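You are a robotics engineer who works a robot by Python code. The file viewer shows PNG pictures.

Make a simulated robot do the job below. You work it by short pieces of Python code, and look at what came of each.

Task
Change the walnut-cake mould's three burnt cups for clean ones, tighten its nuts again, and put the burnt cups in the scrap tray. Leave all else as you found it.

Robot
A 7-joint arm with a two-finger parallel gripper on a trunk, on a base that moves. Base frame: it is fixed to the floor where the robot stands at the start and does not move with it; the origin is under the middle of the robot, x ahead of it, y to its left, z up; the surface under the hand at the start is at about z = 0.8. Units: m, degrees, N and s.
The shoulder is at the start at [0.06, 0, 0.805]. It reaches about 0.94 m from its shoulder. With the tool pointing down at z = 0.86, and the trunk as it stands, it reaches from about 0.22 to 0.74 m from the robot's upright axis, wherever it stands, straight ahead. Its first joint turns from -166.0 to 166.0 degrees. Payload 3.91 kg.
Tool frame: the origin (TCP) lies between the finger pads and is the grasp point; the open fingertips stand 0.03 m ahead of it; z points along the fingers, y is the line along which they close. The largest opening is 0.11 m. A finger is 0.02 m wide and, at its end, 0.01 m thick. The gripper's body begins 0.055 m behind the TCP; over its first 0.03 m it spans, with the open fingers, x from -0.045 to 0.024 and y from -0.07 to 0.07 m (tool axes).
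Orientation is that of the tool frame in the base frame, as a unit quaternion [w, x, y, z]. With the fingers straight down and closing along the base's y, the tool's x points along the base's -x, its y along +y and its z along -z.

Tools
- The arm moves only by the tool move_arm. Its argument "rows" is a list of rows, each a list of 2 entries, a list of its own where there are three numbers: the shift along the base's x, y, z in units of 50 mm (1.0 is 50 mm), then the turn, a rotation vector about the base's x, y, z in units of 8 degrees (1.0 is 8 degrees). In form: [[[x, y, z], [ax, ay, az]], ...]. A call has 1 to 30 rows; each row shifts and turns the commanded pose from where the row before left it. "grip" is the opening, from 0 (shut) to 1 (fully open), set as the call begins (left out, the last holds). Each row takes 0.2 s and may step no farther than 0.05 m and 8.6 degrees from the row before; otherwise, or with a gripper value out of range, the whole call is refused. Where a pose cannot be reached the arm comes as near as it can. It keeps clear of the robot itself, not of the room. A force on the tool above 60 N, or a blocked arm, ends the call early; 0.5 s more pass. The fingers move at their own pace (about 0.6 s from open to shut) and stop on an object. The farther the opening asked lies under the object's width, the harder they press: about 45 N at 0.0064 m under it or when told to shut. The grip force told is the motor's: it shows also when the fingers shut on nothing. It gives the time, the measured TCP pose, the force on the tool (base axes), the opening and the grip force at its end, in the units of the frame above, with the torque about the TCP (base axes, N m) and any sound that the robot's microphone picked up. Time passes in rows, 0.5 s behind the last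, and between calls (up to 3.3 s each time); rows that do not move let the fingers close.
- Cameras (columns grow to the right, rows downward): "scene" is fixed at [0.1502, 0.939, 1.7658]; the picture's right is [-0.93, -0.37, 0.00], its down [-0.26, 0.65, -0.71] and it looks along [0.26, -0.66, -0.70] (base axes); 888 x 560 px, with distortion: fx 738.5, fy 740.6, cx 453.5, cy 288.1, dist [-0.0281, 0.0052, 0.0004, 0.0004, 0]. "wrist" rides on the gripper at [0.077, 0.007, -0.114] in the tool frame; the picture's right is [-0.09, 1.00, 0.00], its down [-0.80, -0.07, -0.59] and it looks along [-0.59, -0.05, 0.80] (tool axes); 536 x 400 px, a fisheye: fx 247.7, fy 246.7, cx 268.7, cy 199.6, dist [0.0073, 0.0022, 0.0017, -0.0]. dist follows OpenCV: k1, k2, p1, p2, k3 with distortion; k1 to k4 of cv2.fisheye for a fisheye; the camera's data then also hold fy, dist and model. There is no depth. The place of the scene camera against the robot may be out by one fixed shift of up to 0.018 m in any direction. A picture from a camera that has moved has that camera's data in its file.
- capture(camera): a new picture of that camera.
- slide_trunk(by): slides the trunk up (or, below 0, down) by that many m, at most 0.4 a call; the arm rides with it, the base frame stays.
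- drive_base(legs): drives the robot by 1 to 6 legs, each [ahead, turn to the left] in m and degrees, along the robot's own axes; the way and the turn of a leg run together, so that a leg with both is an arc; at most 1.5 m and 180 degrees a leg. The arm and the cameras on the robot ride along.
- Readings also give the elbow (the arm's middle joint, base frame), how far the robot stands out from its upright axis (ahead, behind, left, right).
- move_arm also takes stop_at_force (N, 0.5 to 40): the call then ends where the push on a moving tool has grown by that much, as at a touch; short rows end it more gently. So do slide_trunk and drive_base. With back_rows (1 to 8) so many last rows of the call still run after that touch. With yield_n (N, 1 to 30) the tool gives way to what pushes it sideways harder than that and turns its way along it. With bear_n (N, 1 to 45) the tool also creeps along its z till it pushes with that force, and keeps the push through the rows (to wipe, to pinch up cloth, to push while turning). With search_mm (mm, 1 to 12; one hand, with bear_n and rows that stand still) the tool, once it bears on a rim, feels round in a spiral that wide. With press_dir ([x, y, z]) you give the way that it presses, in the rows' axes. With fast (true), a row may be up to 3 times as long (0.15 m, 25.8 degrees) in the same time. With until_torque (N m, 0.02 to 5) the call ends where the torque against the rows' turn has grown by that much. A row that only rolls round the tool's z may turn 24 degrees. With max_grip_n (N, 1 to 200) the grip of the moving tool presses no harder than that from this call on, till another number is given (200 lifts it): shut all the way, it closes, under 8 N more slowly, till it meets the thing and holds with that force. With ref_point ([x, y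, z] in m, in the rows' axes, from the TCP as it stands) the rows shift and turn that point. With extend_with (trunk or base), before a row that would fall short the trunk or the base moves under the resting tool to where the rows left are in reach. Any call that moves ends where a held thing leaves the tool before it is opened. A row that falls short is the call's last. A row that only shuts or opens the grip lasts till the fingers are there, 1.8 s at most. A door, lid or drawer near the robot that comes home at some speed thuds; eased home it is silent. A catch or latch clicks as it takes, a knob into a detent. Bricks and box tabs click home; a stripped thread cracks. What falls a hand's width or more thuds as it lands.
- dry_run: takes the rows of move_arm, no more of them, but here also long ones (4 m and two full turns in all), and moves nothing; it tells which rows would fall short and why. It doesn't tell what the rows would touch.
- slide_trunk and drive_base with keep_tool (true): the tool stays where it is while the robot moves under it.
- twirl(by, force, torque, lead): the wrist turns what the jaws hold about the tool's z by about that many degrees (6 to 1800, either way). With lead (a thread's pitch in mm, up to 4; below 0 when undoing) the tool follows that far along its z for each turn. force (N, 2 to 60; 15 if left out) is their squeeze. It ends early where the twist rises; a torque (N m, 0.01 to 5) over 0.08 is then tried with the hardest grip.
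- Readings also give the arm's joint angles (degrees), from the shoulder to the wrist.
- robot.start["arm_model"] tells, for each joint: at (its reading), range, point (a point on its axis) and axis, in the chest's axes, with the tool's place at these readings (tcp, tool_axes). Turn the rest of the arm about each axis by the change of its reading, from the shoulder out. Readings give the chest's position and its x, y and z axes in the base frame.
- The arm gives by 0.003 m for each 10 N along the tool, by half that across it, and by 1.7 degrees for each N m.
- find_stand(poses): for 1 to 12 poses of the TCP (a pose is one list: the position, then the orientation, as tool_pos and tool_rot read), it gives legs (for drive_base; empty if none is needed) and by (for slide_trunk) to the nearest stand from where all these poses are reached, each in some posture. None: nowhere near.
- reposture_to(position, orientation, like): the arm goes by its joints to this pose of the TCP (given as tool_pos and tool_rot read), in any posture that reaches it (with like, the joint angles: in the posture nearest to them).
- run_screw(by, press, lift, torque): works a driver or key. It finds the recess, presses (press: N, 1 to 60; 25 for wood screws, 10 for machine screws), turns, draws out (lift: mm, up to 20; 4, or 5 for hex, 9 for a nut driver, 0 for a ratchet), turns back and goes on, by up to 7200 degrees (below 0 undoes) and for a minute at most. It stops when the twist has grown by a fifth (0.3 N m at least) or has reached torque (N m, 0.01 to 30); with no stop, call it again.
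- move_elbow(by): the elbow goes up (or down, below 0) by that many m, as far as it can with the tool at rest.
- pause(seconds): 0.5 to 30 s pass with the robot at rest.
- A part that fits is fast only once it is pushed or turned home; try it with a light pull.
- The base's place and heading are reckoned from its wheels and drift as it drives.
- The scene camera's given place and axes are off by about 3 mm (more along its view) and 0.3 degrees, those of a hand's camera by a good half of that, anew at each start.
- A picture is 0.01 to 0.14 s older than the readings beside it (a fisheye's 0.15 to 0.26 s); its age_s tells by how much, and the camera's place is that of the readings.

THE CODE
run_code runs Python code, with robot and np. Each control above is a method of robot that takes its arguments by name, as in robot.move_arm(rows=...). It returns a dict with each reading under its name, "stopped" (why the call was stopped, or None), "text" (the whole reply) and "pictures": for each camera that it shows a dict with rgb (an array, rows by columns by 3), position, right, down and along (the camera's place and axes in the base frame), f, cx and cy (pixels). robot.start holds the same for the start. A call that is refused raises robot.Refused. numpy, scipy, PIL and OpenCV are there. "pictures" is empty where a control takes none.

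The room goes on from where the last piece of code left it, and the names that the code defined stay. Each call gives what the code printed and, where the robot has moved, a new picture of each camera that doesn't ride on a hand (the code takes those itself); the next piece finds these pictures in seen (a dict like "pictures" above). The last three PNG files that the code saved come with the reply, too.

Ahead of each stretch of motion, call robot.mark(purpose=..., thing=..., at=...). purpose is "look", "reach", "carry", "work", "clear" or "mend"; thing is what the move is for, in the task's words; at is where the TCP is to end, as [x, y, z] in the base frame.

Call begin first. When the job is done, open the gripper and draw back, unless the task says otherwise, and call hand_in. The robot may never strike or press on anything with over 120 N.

Request:
begin()

```text
The code runs in /workdir/runs/start0.
clock: 0.0
tool_pos: [0.4113, 0.0231, 1.0565]
tool_rot: [0.0, -0.001, 1.0, 0.0]
contact_force: [0.4, 0.3, 0.4]
moment: [-0.02, -0.02, -0.01]
opening: 0.1099
gripper_force: 0.1
joint angles: [-3.2, -4.5, 0.5, 88.3, 0.0, 96.2, 3.8]
elbow: [0.0686, -0.0002, 1.1867]
trunk travel left (down, up): [-0.25, 0.36]
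robot x, y, heading: [0.0019, 0.0023, -0.1]
stands out: [0.456, 0.25, 0.258, 0.258]
chest position: [-0.0005, -0.0001, 0.8047]
chest axes: [[1.0, 0.0, 0.0], [0.0, 1.0, -0.0001], [0.0, 0.0001, 1.0]]
at 0 s; pictures: scene
```

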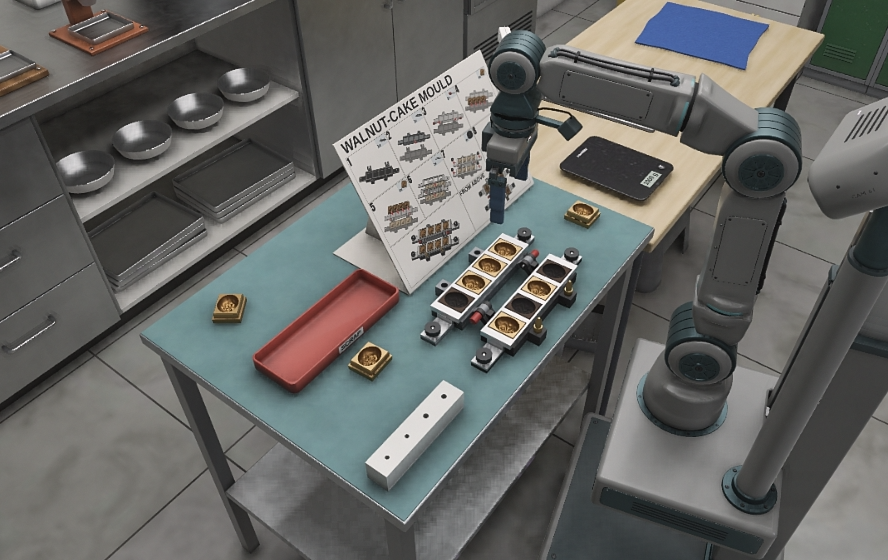

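```python
from PIL import Image
import cv2, json
print(robot.start.keys())
print(robot.start['arm_model'])
s=robot.capture(camera='scene'); w=robot.capture(camera='wrist')
print(w['text'])
sp=s['pictures']['scene']; wp=w['pictures']['wrist']
print({k:v for k,v in wp.items() if k!='rgb'})
print({k:v for k,v in sp.items() if k!='rgb'})
def crop(p,x0,y0,x1,y1,k,name):
    im=Image.fromarray(p['rgb'][y0:y1,x0:x1]).resize((int((x1-x0)*k),int((y1-y0)*k)),Image.LANCZOS); im.save(name)
crop(sp,400,190,620,390,5,'a.png')
crop(sp,320,40,550,300,4,'b.png')
crop(wp,0,0,536,400,2,'c.png')
```

```text
dict_keys(['stopped', 'text', 'clock', 'tool_pos', 'tool_rot', 'contact_force', 'moment', 'opening', 'gripper_force', 'joint angles', 'elbow', 'trunk travel left (down, up)', 'robot x, y, heading', 'stands out', 'chest position', 'chest axes', 'pictures', 'arm_model'])
{'at': [-3.25, -4.48, 0.51, 88.29, 0.04, 96.19, 3.76], 'range': [[-164.0, 164.0], [-84.0, 118.0], [-147.0, 147.0], [2.0, 147.0], [-164.0, 164.0], [-115.0, 115.0], [-172.0, 172.0]], 'point': [[0.06, -0.0001, -0.1599], [0.06, -0.0001, 0.0001], [0.0511, -0.0006, 0.1137], [0.068, 0.0007, 0.3819], [0.175, 0.0077, 0.4315], [0.4111, 0.0232, 0.4572], [0.4111, 0.0232, 0.3872]], 'axis': [[0.0, 0.0001, -1.0], [-0.0566, 0.9984, 0.0001], [-0.078, -0.0045, 0.9969], [-0.0654, 0.9979, -0.0006], [0.992, 0.0651, 0.1078], [-0.0655, 0.9979, 0.0], [0.0, 0.0, -1.0]], 'slides': [False, False, False, False, False, False, False], 'tcp': [0.4111, 0.0232, 0.2522], 'tool_axes': [[-1.0, 0.0002, 0.0], [0.0002, 1.0, 0.0], [0.0, 0.0, -1.0]]}
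taken
{'position': array([0.3345, 0.0291, 1.1714]), 'right': array([ 0.0874,  0.9962, -0.001 ]), 'down': array([ 0.8017, -0.0696,  0.5937]), 'along': array([ 0.5913, -0.0526, -0.8047]), 'f': 247.7, 'cx': 268.7, 'cy': 199.6, 'fy': 246.7, 'dist': array([ 0.0073,  0.0022,  0.0017, -0.    ]), 'model': 'fisheye', 'age_s': 0.228}
{'position': array([0.1502, 0.939 , 1.7658]), 'right': array([-0.9297, -0.3684,  0.    ]), 'down': array([-0.2586,  0.6524, -0.7124]), 'along': array([ 0.2625, -0.6622, -0.7018]), 'f': 738.5, 'cx': 453.5, 'cy': 288.1, 'fy': 740.6, 'dist': array([-0.0281,  0.0052,  0.0004,  0.0004,  0.    ]), 'model': 'radial', 'age_s': 0.096}
at 0 s; pictures: a.png, b.png, c.png
```

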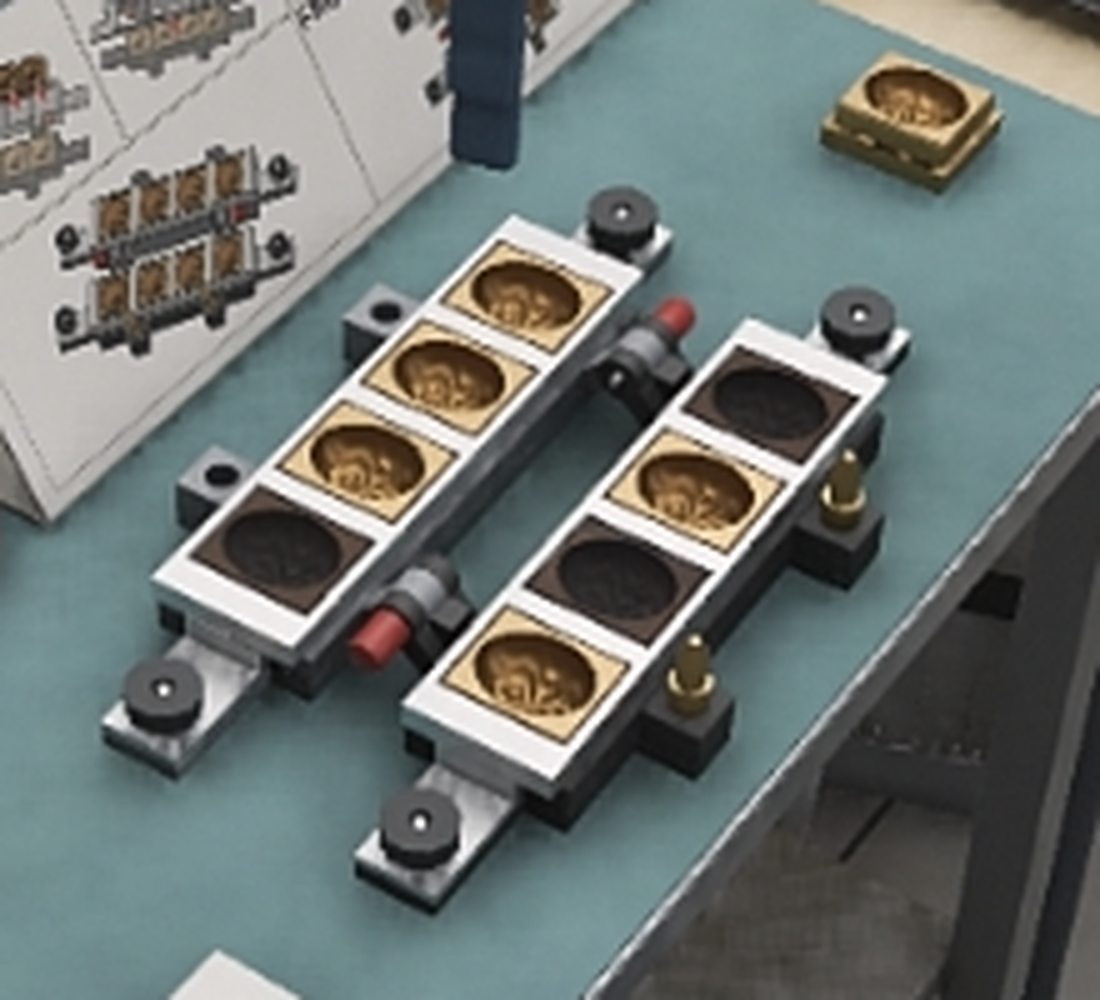

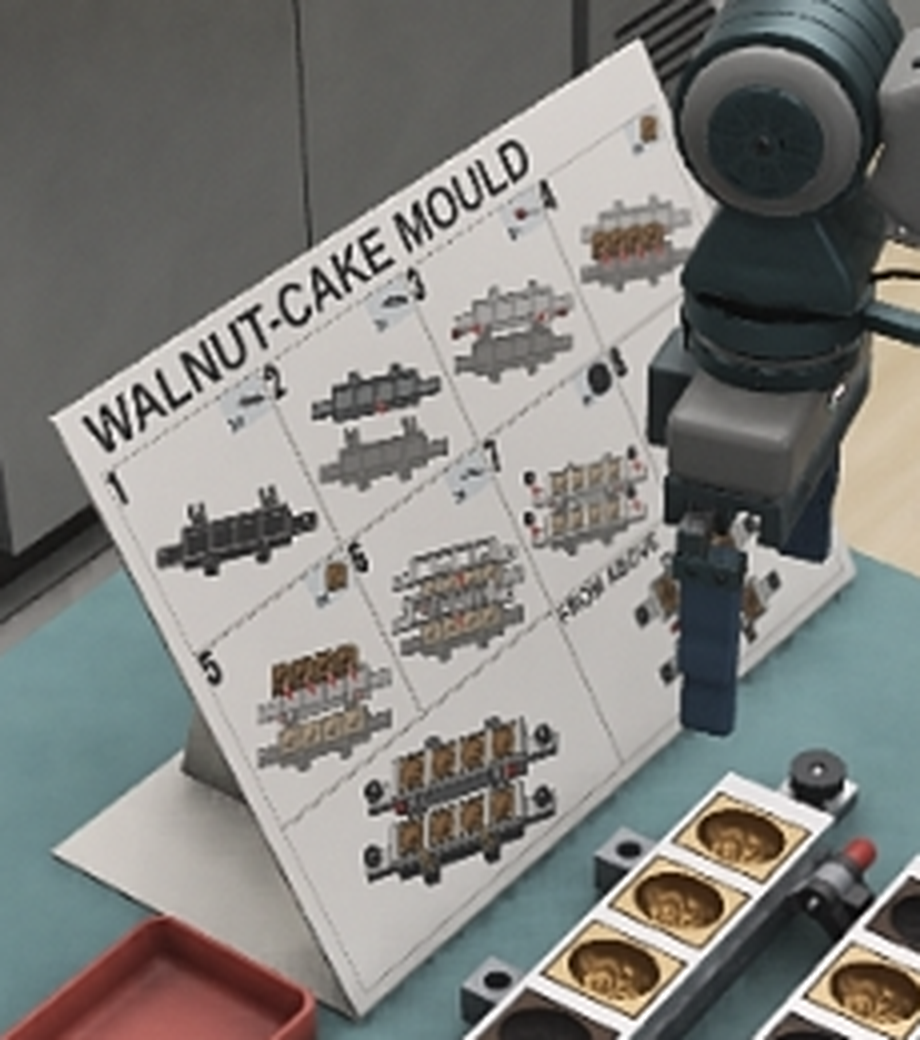

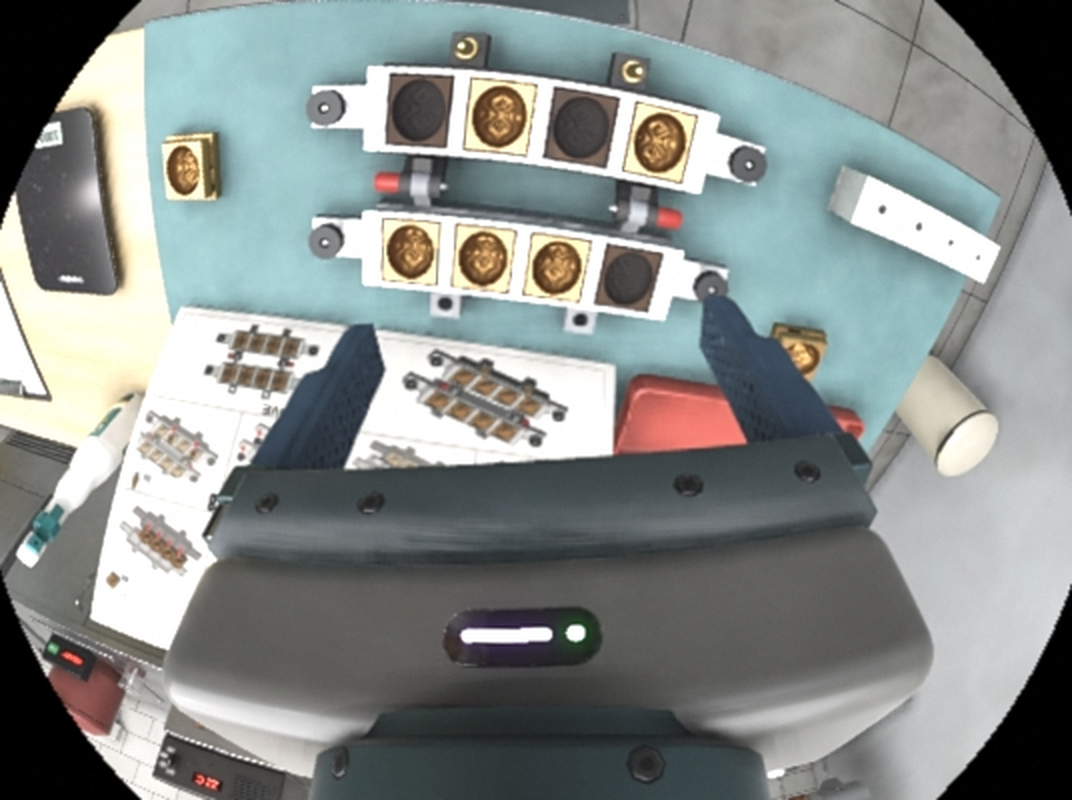

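```python
def Kof(p): return np.array([[p['f'],0,p['cx']],[0,p['fy'],p['cy']],[0,0,1.]])
def Rof(p):
    R=np.array([p['right'],p['down'],p['along']]).T
    U,S,Vt=np.linalg.svd(R); return U@Vt
def ray(p,u,v):
    pt=np.array([[[u,v]]],float)
    if p['model']=='fisheye': n=cv2.fisheye.undistortPoints(pt,Kof(p),np.array(p['dist'],float).reshape(4,1))
    else: n=cv2.undistortPoints(pt,Kof(p),np.array(p['dist'],float))
    d=Rof(p)@np.array([n[0,0,0],n[0,0,1],1]); return d/np.linalg.norm(d)
def onz(p,u,v,z):
    d=ray(p,u,v); o=np.array(p['position']); return o+d*(z-o[2])/d[2]
def proj(p,P):
    P=np.atleast_2d(np.array(P,float)); c=(P-np.array(p['position']))@Rof(p)
    if p['model']=='fisheye':
        r=np.hypot(c[:,0],c[:,1]); th=np.arctan2(r,c[:,2]); k=p['dist']
        td=th*(1+k[0]*th**2+k[1]*th**4+k[2]*th**6+k[3]*th**8); s=td/np.maximum(r,1e-12)
        return np.stack([p['f']*c[:,0]*s+p['cx'],p['fy']*c[:,1]*s+p['cy']],1)
    uv,_=cv2.projectPoints(c.reshape(-1,1,3),np.zeros(3),np.zeros(3),Kof(p),np.array(p['dist'],float)); return uv.reshape(-1,2)
def tri(obs):
    A=np.zeros((3,3)); b=np.zeros(3)
    for p,u,v in obs:
        d=ray(p,u,v); M=np.eye(3)-np.outer(d,d); A+=M; b+=M@np.array(p['position'])
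    X=np.linalg.solve(A,b)
    res=[np.linalg.norm(np.cross(X-np.array(p['position']),ray(p,u,v))) for p,u,v in obs]
    return X,np.array(res)
def ortho(p,x0,x1,y0,y1,z,ppm,name=None,grid=0.01):
    # picture: up=+x, left=+y
    xs=np.arange(x1,x0,-1/ppm); ys=np.arange(y1,y0,-1/ppm)
    X,Y=np.meshgrid(xs,ys,indexing='ij'); P=np.stack([X.ravel(),Y.ravel(),np.full(X.size,z)],1)
    uv=proj(p,P).reshape(X.shape+(2,)).astype(np.float32)
    im=cv2.remap(p['rgb'],uv[...,0],uv[...,1],cv2.INTER_CUBIC)
    if grid:
        for gx in np.arange(np.ceil(x0/grid)*grid,x1,grid):
            r=int(round((x1-gx)*ppm)); cv2.line(im,(0,r),(10,r),(255,0,0),1); cv2.putText(im,'%.3f'%gx,(12,r+4),0,0.35,(255,0,0),1)
        for gy in np.arange(np.ceil(y0/grid/2)*grid*2,y1,grid*2):
            c=int(round((y1-gy)*ppm)); cv2.line(im,(c,0),(c,10),(255,0,0),1); cv2.putText(im,'%.2f'%gy,(c-14,22),0,0.35,(255,0,0),1)
    if name: Image.fromarray(im).save(name)
    return im
def sc(x,y): return (400+(x+.5)/5-.5,190+(y+.5)/5-.5)
def wc(x,y): return ((x+.5)/2-.5,(y+.5)/2-.5)
for n,a,b in [('nutNR',(858,313),(324,107)),('nutFR',(622,212),(325,241)),('nutNL',(419,821),(749,164)),('nutFL',(163,689),(711,289)),('pinR',(850,455),(464,46)),('pinL',(696,640),(637,70)),('holeR',(385,311),(445,304)),('holeL',(223,474),(581,320))]:
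    print(n,tri([(sp,*sc(*a)),(wp,*wc(*b))]))
crop(wp,140,5,400,175,5,'a.png')
crop(sp,190,270,490,500,4,'b.png')
crop(wp,30,140,320,330,4,'c.png')
```

```text
nutNR (array([ 0.32629145, -0.11549301,  0.83162321]), array([0.00151321, 0.00151321]))
nutFR (array([ 0.42656493, -0.13973919,  0.82964777]), array([0.00284587, 0.00284587]))
nutNL (array([0.3960138 , 0.17620487, 0.82323229]), array([0.0028531, 0.0028531]))
nutFL (array([0.4984209 , 0.15250043, 0.82139248]), array([0.00343665, 0.00343665]))
pinR (array([ 0.30523855, -0.01179881,  0.85737215]), array([0.000462, 0.000462]))
pinL (array([0.32944217, 0.08956299, 0.85246951]), array([0.00186687, 0.00186687]))
holeR (array([ 0.4954341 , -0.05884606,  0.82135717]), array([0.00307421, 0.00307421]))
holeL (array([0.51953954, 0.0468287 , 0.82145861]), array([0.00303342, 0.00303342]))
at 0 s; pictures: a.png, b.png, c.png
```

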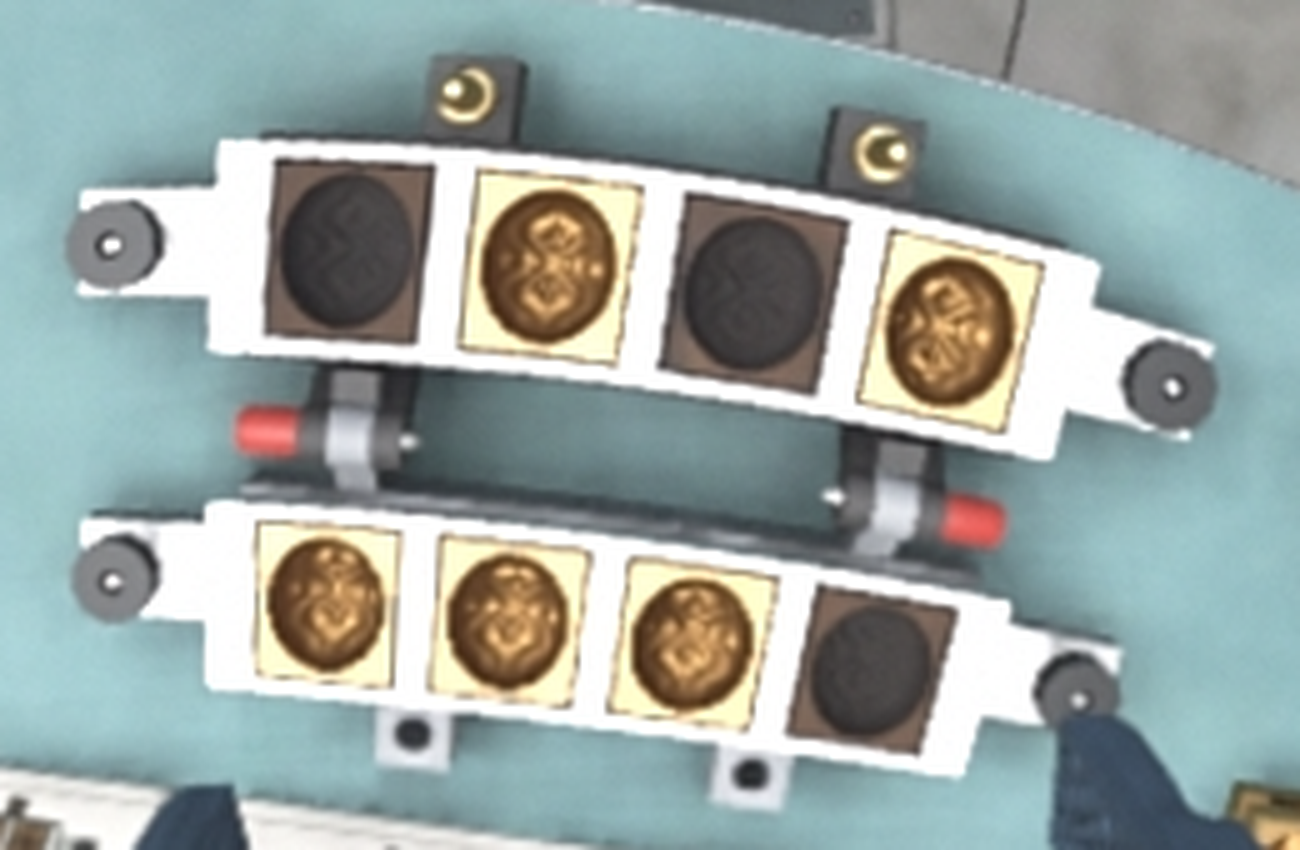

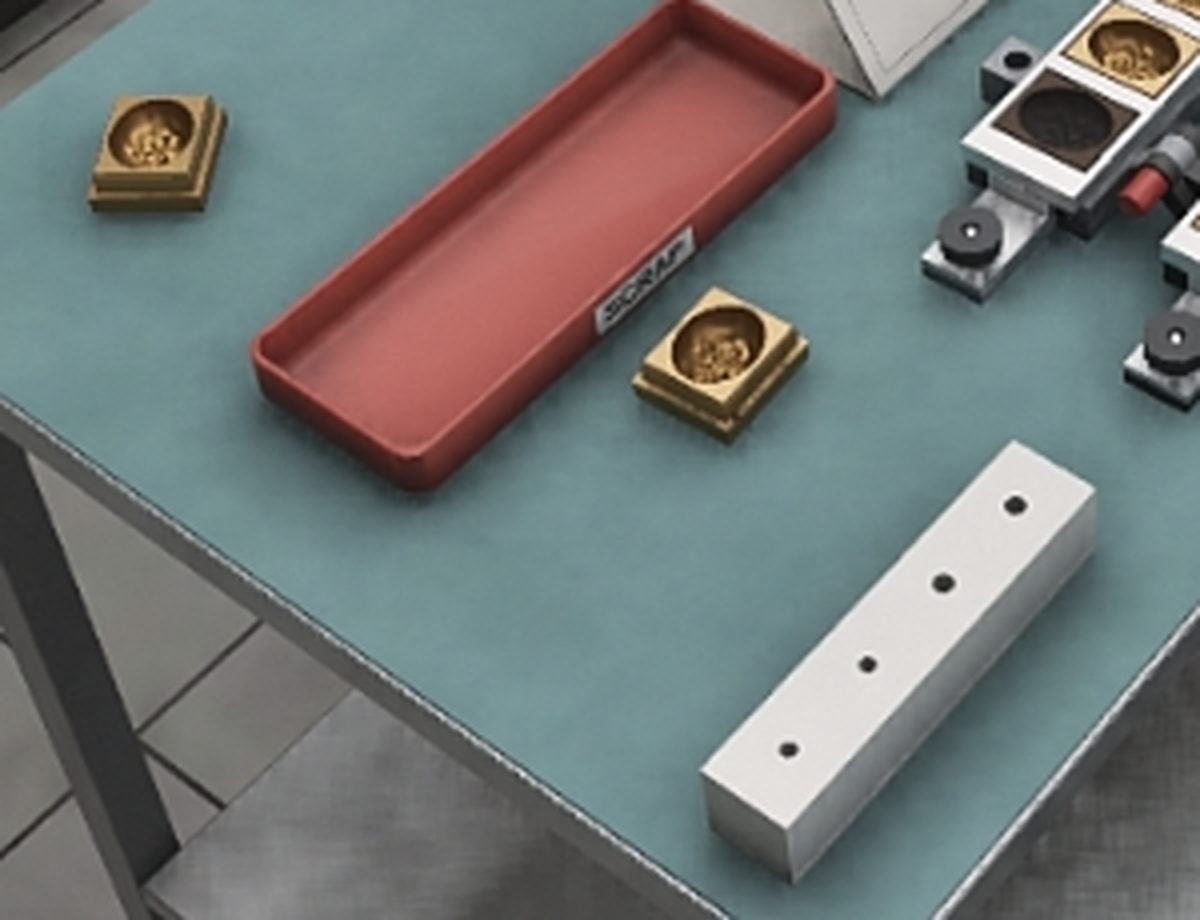

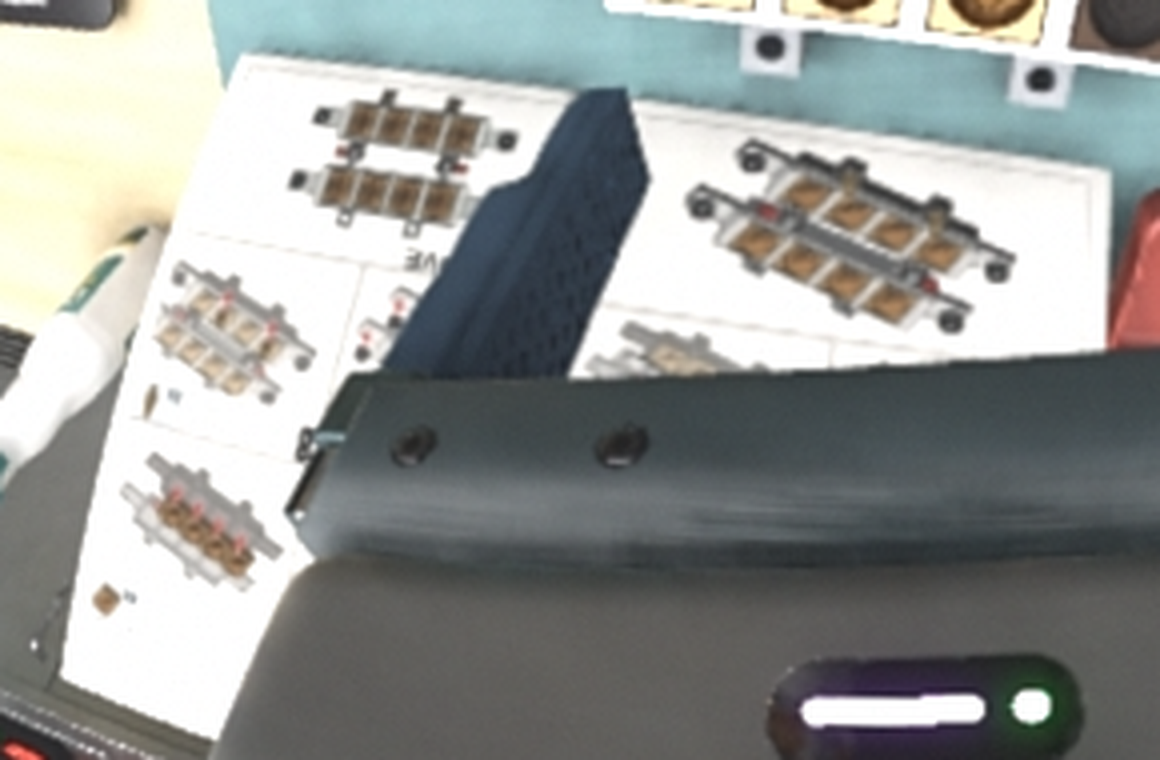

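```python
im=ortho(sp,0.2,0.95,-0.45,0.75,0.80,1000,'a.png',grid=0.05)
im=ortho(wp,0.2,0.7,-0.45,0.6,0.80,1100,'b.png',grid=0.05)
im=ortho(wp,0.27,0.56,-0.18,0.22,0.84,3000,'c.png',grid=0.01)
```

```text
at 0 s; pictures: a.png, b.png, c.png
```

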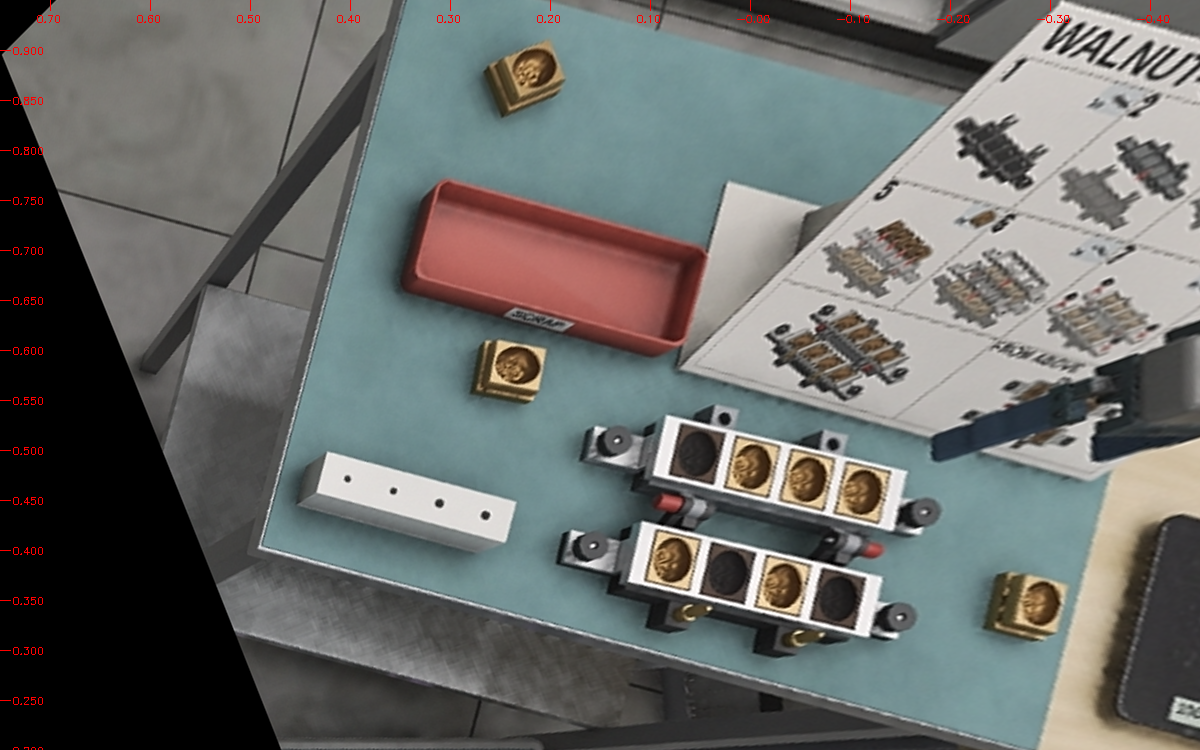

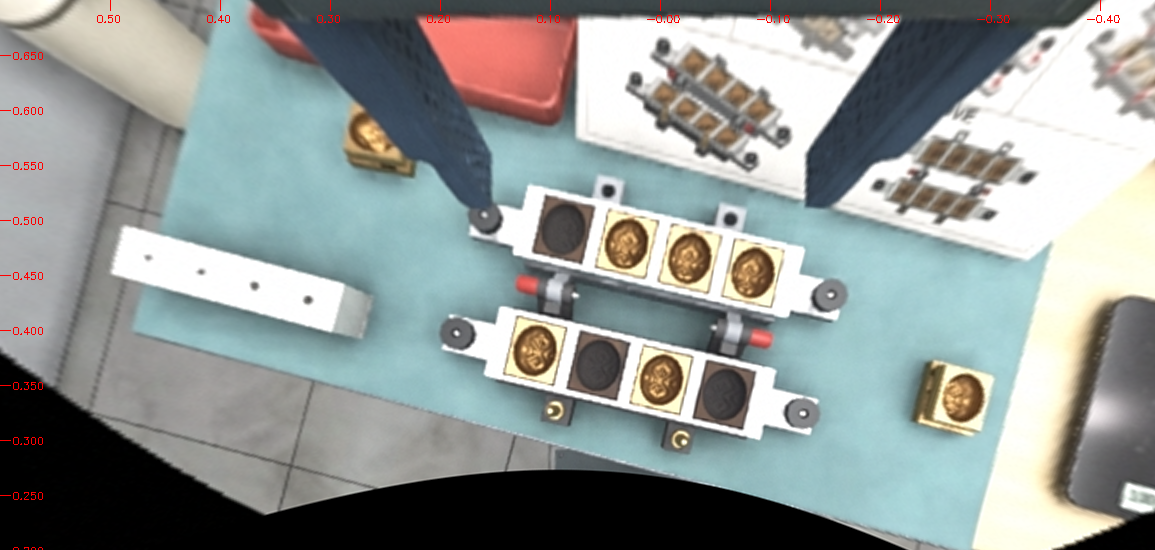

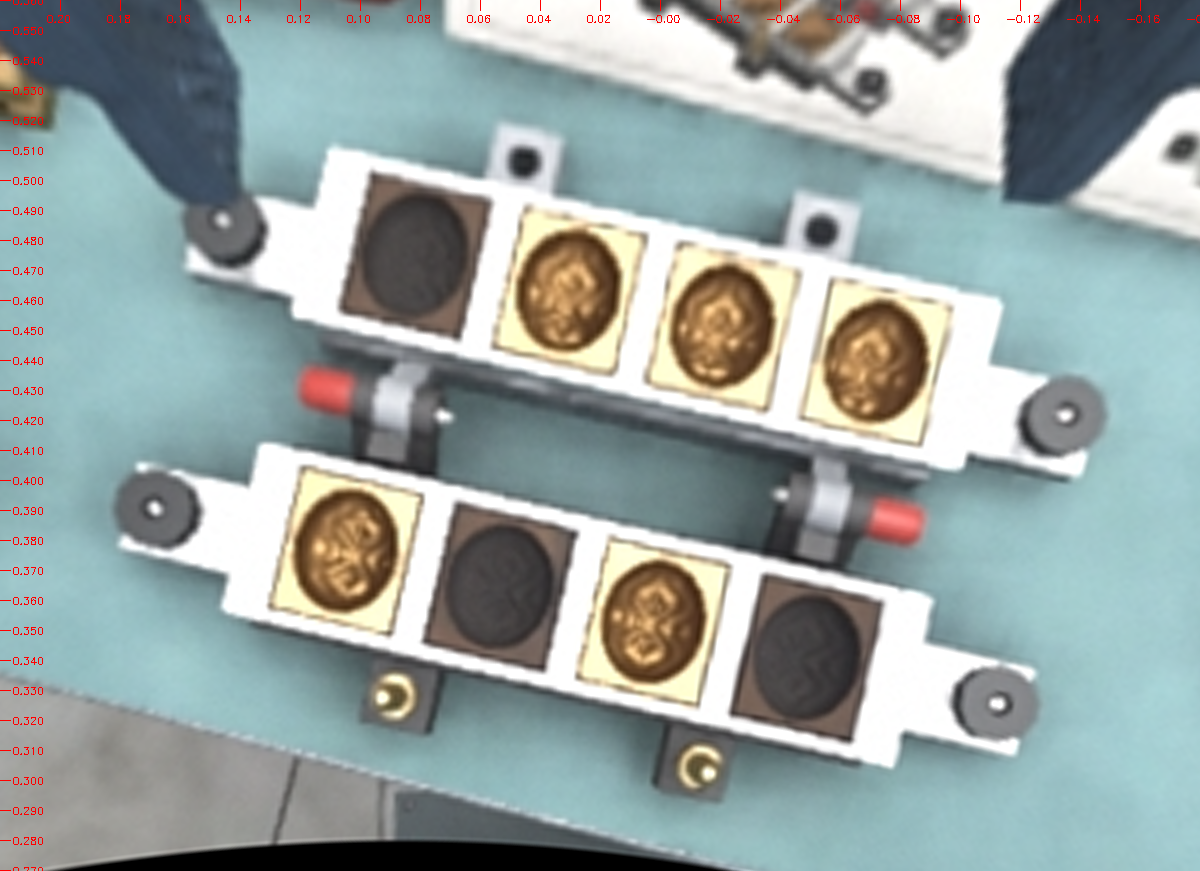

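```python
def snap(cam,n=6):
    ps=[robot.capture(camera=cam)['pictures'][cam] for _ in range(n)]
    p=dict(ps[-1]); p['rgb']=np.clip(np.mean([q['rgb'].astype(float) for q in ps],0)+.5,0,255).astype(np.uint8)
    p['spread']=np.ptp([q['position'] for q in ps],axis=0)
    return p
S0=snap('scene',8); W0=snap('wrist',8)
print(W0['position'],W0['spread'])
def zoom(p,cx,cy,r,k,name=None,pts=None,step=5,gam=1):
    x0,y0=int(cx-r),int(cy-r)
    M=np.array([[k,0,-x0*k],[0,k,-y0*k]],float)
    im=cv2.warpAffine(p['rgb'],M,(2*r*k,2*r*k),flags=cv2.INTER_CUBIC)
    if gam!=1: im=(255*(im/255.)**gam).astype(np.uint8)
    for x in range((x0//step+1)*step,x0+2*r,step):
        cv2.line(im,((x-x0)*k,0),((x-x0)*k,6),(255,0,0),1)
        if x%(2*step)==0: cv2.putText(im,str(x),((x-x0)*k-10,17),0,0.38,(255,0,0),1)
    for y in range((y0//step+1)*step,y0+2*r,step):
        cv2.line(im,(0,(y-y0)*k),(6,(y-y0)*k),(255,0,0),1)
        if y%(2*step)==0: cv2.putText(im,str(y),(8,(y-y0)*k+4),0,0.38,(255,0,0),1)
    if pts is not None:
        for u,v in pts: cv2.circle(im,(int(round((u-x0)*k*16)),int(round((v-y0)*k*16))),32,(255,0,255),-1,cv2.LINE_AA,4)
    if name: Image.fromarray(im).save(name)
    return im
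def save(im,name): Image.fromarray(np.ascontiguousarray(im)).save(name)
T0=np.array([0.4112,0.0231,1.0570])
tips=[T0+[sx*0.01,sy*y,-0.03] for sx in(-1,1) for sy in(-1,1) for y in(0.055,0.065)]
print(proj(S0,tips)); print(proj(W0,tips))
save(np.hstack([zoom(S0,510,205,30,8,pts=proj(S0,tips),gam=.6),zoom(W0,182,175,30,8,pts=proj(W0,tips)),zoom(W0,358,160,30,8,pts=proj(W0,tips))]),'a.png')
save(np.hstack([zoom(S0,229,308,24,10),zoom(S0,370,360,24,10),zoom(S0,582,214,24,10)]),'b.png')
save(np.hstack([ortho(S0,0.81,0.92,0.18,0.29,0.82,4000),ortho(S0,0.52,0.63,0.19,0.30,0.82,4000),ortho(S0,0.28,0.39,-0.31,-0.20,0.82,4000)[:440,:440]] if False else [ortho(S0,x-.055,x+.055,y-.055,y+.055,0.82,4000)[:438,:438] for x,y in[(0.86,0.24),(0.575,0.245),(0.34,-0.255)]]),'c.png')
```

```text
[0.3345 0.0291 1.1714] [0. 0. 0.]
[[528.28575671 184.38603982]
 [530.08414237 181.03644422]
 [507.12321101 223.80197739]
 [505.0645862  227.63618108]
 [516.83898578 181.71877332]
 [518.69164395 178.39748942]
 [495.04593789 220.78996083]
 [492.92678262 224.58948785]]
[[187.09560086 158.06583516]
 [173.78222691 159.73822843]
 [352.59165644 145.20154155]
 [366.70042755 144.78022085]
 [194.11337672 182.83950395]
 [181.37236562 184.04038418]
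 [350.23501119 171.3961829 ]
 [363.61302049 170.69700164]]
at 0 s; pictures: a.png, b.png, c.png
```

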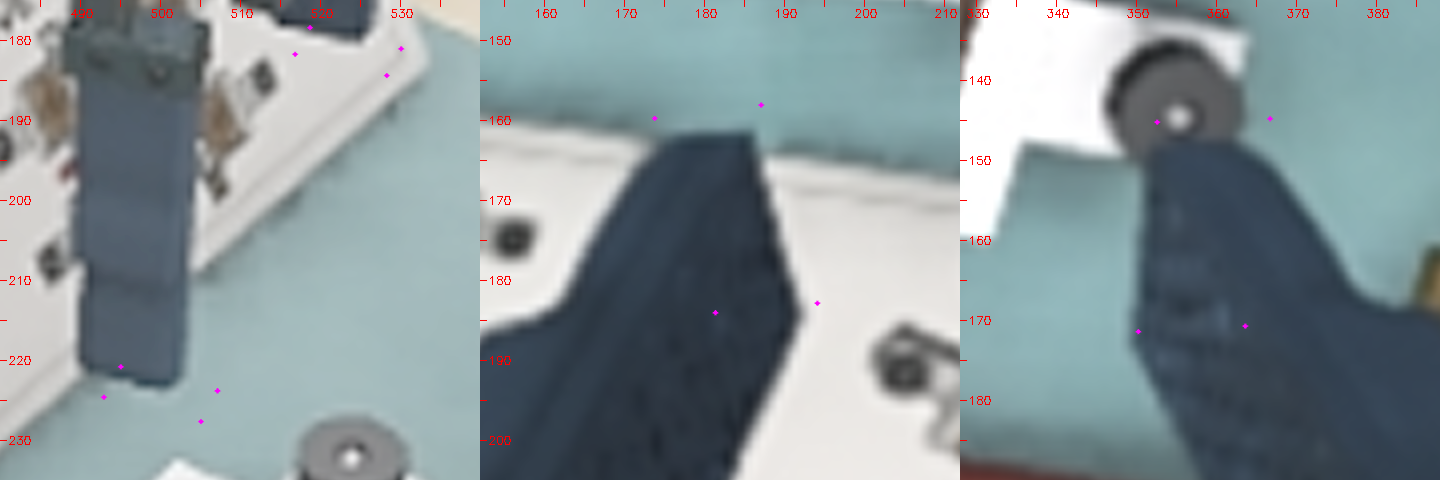

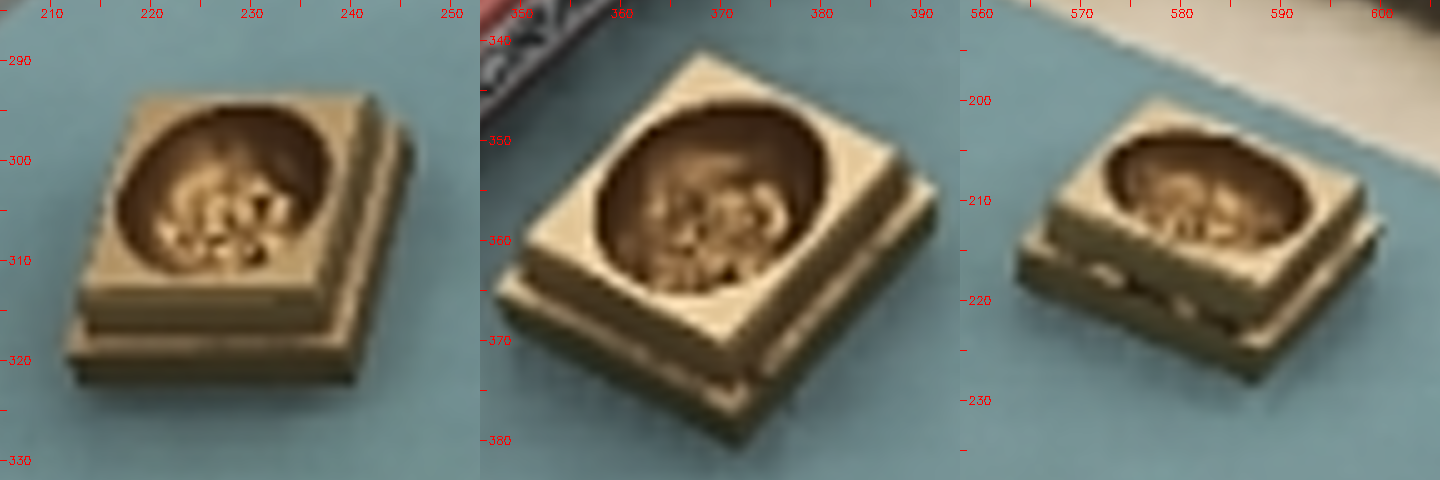

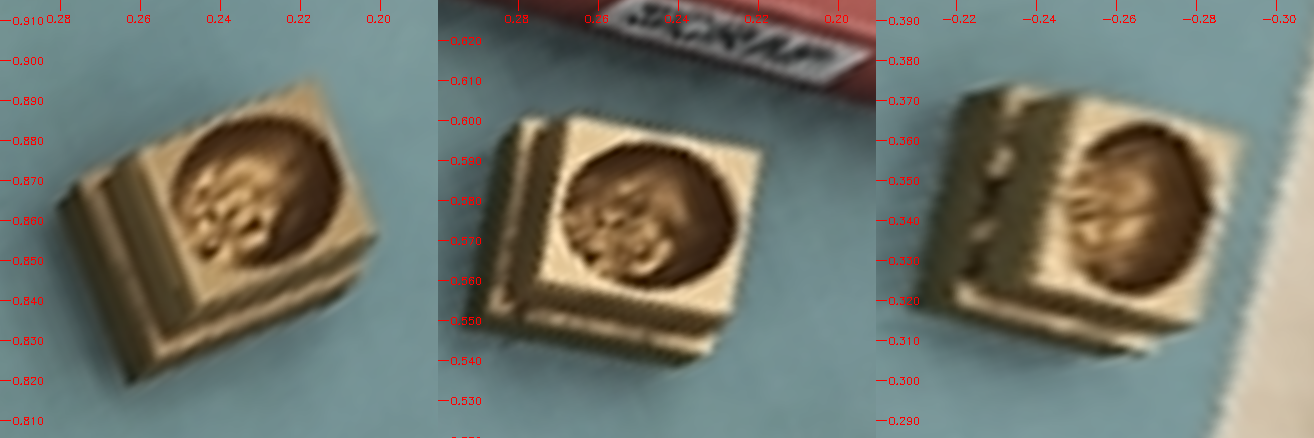

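```python
from scipy.spatial.transform import Rotation as Rot, Slerp
from scipy.optimize import least_squares
Rdown=Rot.from_quat([0,1,0,0])
def Ryaw(psi): return Rot.from_euler('z',psi,degrees=True)*Rdown
def q2R(q): return Rot.from_quat([q[1],q[2],q[3],q[0]])
def R2q(R): q=R.as_quat(); return [q[3],q[0],q[1],q[2]]
def yawof(R):
    y=R.as_matrix()[:,1]; return np.degrees(np.arctan2(-y[0],y[1]))
class St: pass
st=St(); st.p=np.array([0.4112,0.0231,1.0570]); st.R=q2R(robot.start['tool_rot']); st.last=robot.start
def show(r,full=False):
    st.last=r
    R=q2R(r['tool_rot']); z=R.as_matrix()[:,2]
    print('t',r['clock'],'pos',r['tool_pos'],'yaw %.2f'%yawof(R),'zax',np.round(z[:2],4),'F',r['contact_force'],'M',r['moment'],'open',r['opening'],'gF',r['gripper_force'],'stopped',r['stopped'])
    ex=[l for l in r['text'].split('\n') if not l.startswith(('clock','tool_pos','tool_rot','contact_force','moment','opening','gripper_force','elbow','robot x','stands out','chest'))]
    print('   ',' | '.join(ex))
def sync(r=None):
    r=r or st.last; st.p=np.array(r['tool_pos'],float); st.R=q2R(r['tool_rot'])
def mkrows(wps,vmax=0.04,wmax=7.5,blend=0.03,ease=True,p0=None,R0=None):
    # wps: list of (pos, Rot or None); corners are rounded, speed eased at both ends
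    P=[st.p if p0 is None else np.array(p0)]; Rs=[st.R if R0 is None else R0]
    for p,R in wps: P.append(np.array(p,float)); Rs.append(Rs[-1] if R is None else R)
    L=[max(np.linalg.norm(P[i+1]-P[i])/vmax,np.degrees((Rs[i+1]*Rs[i].inv()).magnitude())/wmax,1e-6) for i in range(len(P)-1)]
    S=np.r_[0,np.cumsum(L)]; P=np.array(P); sl=Slerp(S,Rot.concatenate(Rs))
    def pos(s):
        out=np.array([np.interp(s,S,P[:,k]) for k in range(3)])
        for i in range(1,len(P)-1):
            a=P[i]-P[i-1]; b=P[i+1]-P[i]; la,lb=np.linalg.norm(a),np.linalg.norm(b)
            if la<1e-6 or lb<1e-6 or blend<=0: continue
            da,db=min(blend,la*.5),min(blend,lb*.5); s0=S[i]-L[i-1]*da/la; s1=S[i]+L[i]*db/lb
            if s0<s<s1:
                t=(s-s0)/(s1-s0); A=P[i]-a/la*da; B=P[i]+b/lb*db
                out=(1-t)**2*A+2*t*(1-t)*P[i]+t*t*B
        return out
    n=max(1,int(np.ceil(S[-1]+(1.6 if ease else 0))))
    w=np.ones(n)
    if ease and n>=3:
        w[0]=w[-1]=.4
        if n>=5: w[1]=w[-2]=.8
    ss=np.cumsum(w)/w.sum()*S[-1]; ss[-1]=S[-1]
    rows=[]; pp=P[0]; RR=Rs[0]
    for s in ss:
        p=pos(s); R=sl(min(s,S[-1]))
        rows.append([list(map(float,(p-pp)/0.05)),list(map(float,np.degrees((R*RR.inv()).as_rotvec())/8))]); pp=p; RR=R
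    return rows,P[-1],Rs[-1]
ZERO=[[0,0,0],[0,0,0]]
def go(wps,op=None,vmax=0.04,wmax=7.5,blend=0.03,ease=True,still=0,**kw):
    rows,p,R=mkrows(wps,vmax,wmax,blend,ease); rows+= [ZERO]*still
    if op is not None: kw['grip']=float(min(1,op/0.11))
    assert len(rows)<=30,len(rows)
    r=robot.move_arm(rows=rows,**kw); show(r)
    if r['stopped']: sync(r)
    else: st.p,st.R=p,R
    print('    cmd',np.round(st.p,4),'err mm',np.round((np.array(r['tool_pos'])-st.p)*1e3,1))
    return r
W={'0':W0}; W0['tp']=np.array(robot.start['tool_pos']); W0['tR']=q2R(robot.start['tool_rot']); W0['op']=0.1099; W0['cp']=st.p.copy(); W0['cR']=st.R
def wsnap(name,n=6):
    p=snap('wrist',n); p['tp']=np.array(st.last['tool_pos']); p['tR']=q2R(st.last['tool_rot']); p['op']=st.last['opening']; p['cp']=st.p.copy(); p['cR']=st.R; W[name]=p
    print('cam in tool',np.round(p['tR'].inv().apply(p['position']-p['tp']),4)); return p
robot.mark(purpose='reach',thing='near right nut',at=[0.325,-0.117,0.85])
go([([0.325,-0.117,0.935],Ryaw(-13.4))],op=0.044)
p=wsnap('1'); crop(p,0,0,536,400,2.5,'a.png')
```

```text
t 1.9 pos [0.3243, -0.117, 0.9351] yaw -13.33 zax [ 0.002  -0.0002] F [-0.3, -0.3, 0.6] M [-0.02, 0.01, -0.02] open 0.0439 gF 0.0 stopped None
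    joint angles: [6.9, -15.3, -13.4, 117.8, -3.6, 77.1, -5.8] | joints allow a turn about the tool's z of: [190.0, -230.0] | trunk travel left (down, up): [-0.25, 0.36]
    cmd [ 0.325 -0.117  0.935] err mm [-0.7  0.   0.1]
cam in tool [ 0.0767  0.0067 -0.1144]
at 2 s; pictures: scene, a.png
```

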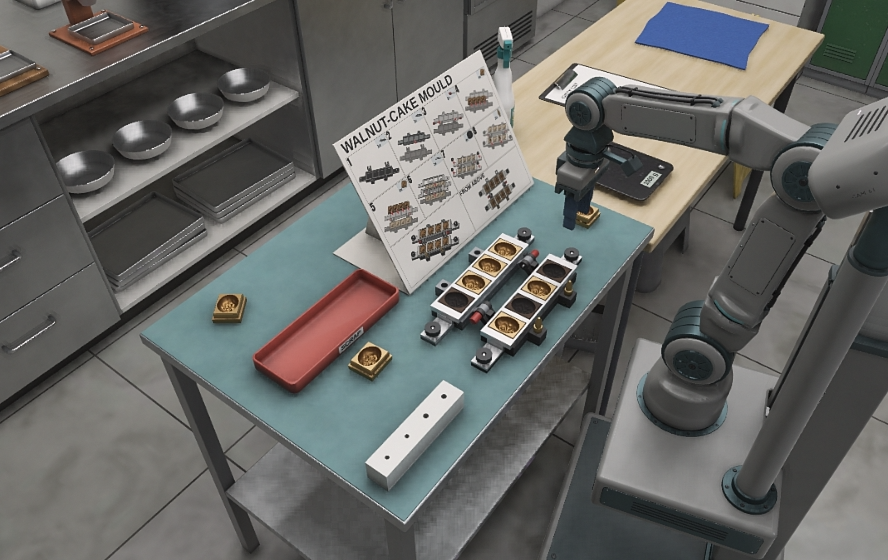

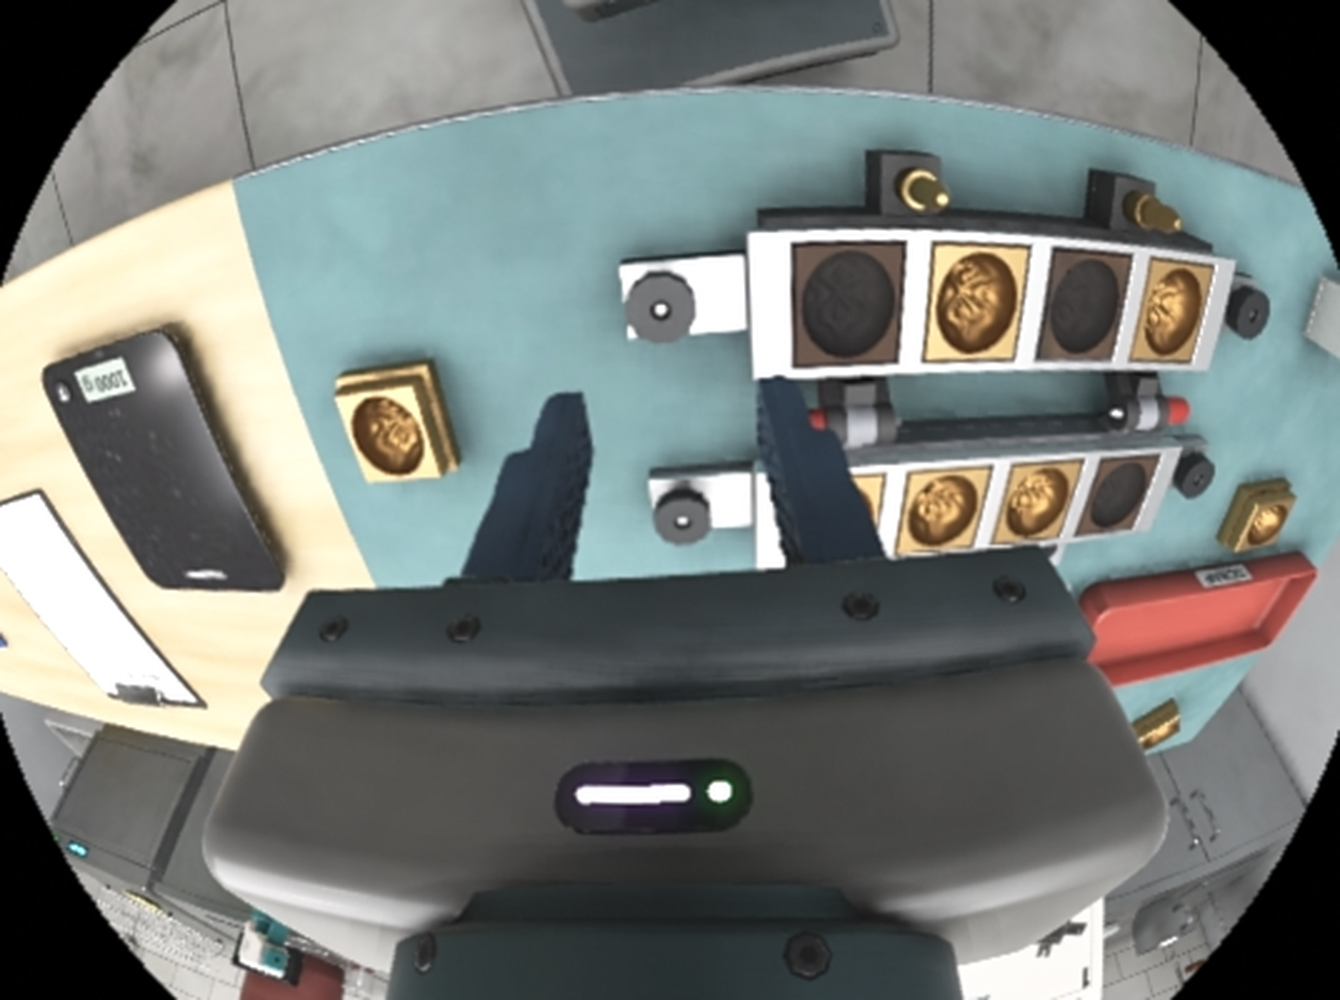

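```python
S1=snap('scene',8)
p=W['1']
save(np.hstack([zoom(p,275,120,35,9),zoom(p,280,200,35,9)]),'a.png')
save(np.hstack([zoom(p,345,105,55,6),zoom(p,450,110,55,6)]),'b.png')
save(np.hstack([zoom(S1,485,345,35,9,gam=.75),zoom(S1,565,275,35,9,gam=.75)]),'c.png')
```

```text
at 2 s; pictures: a.png, b.png, c.png
```

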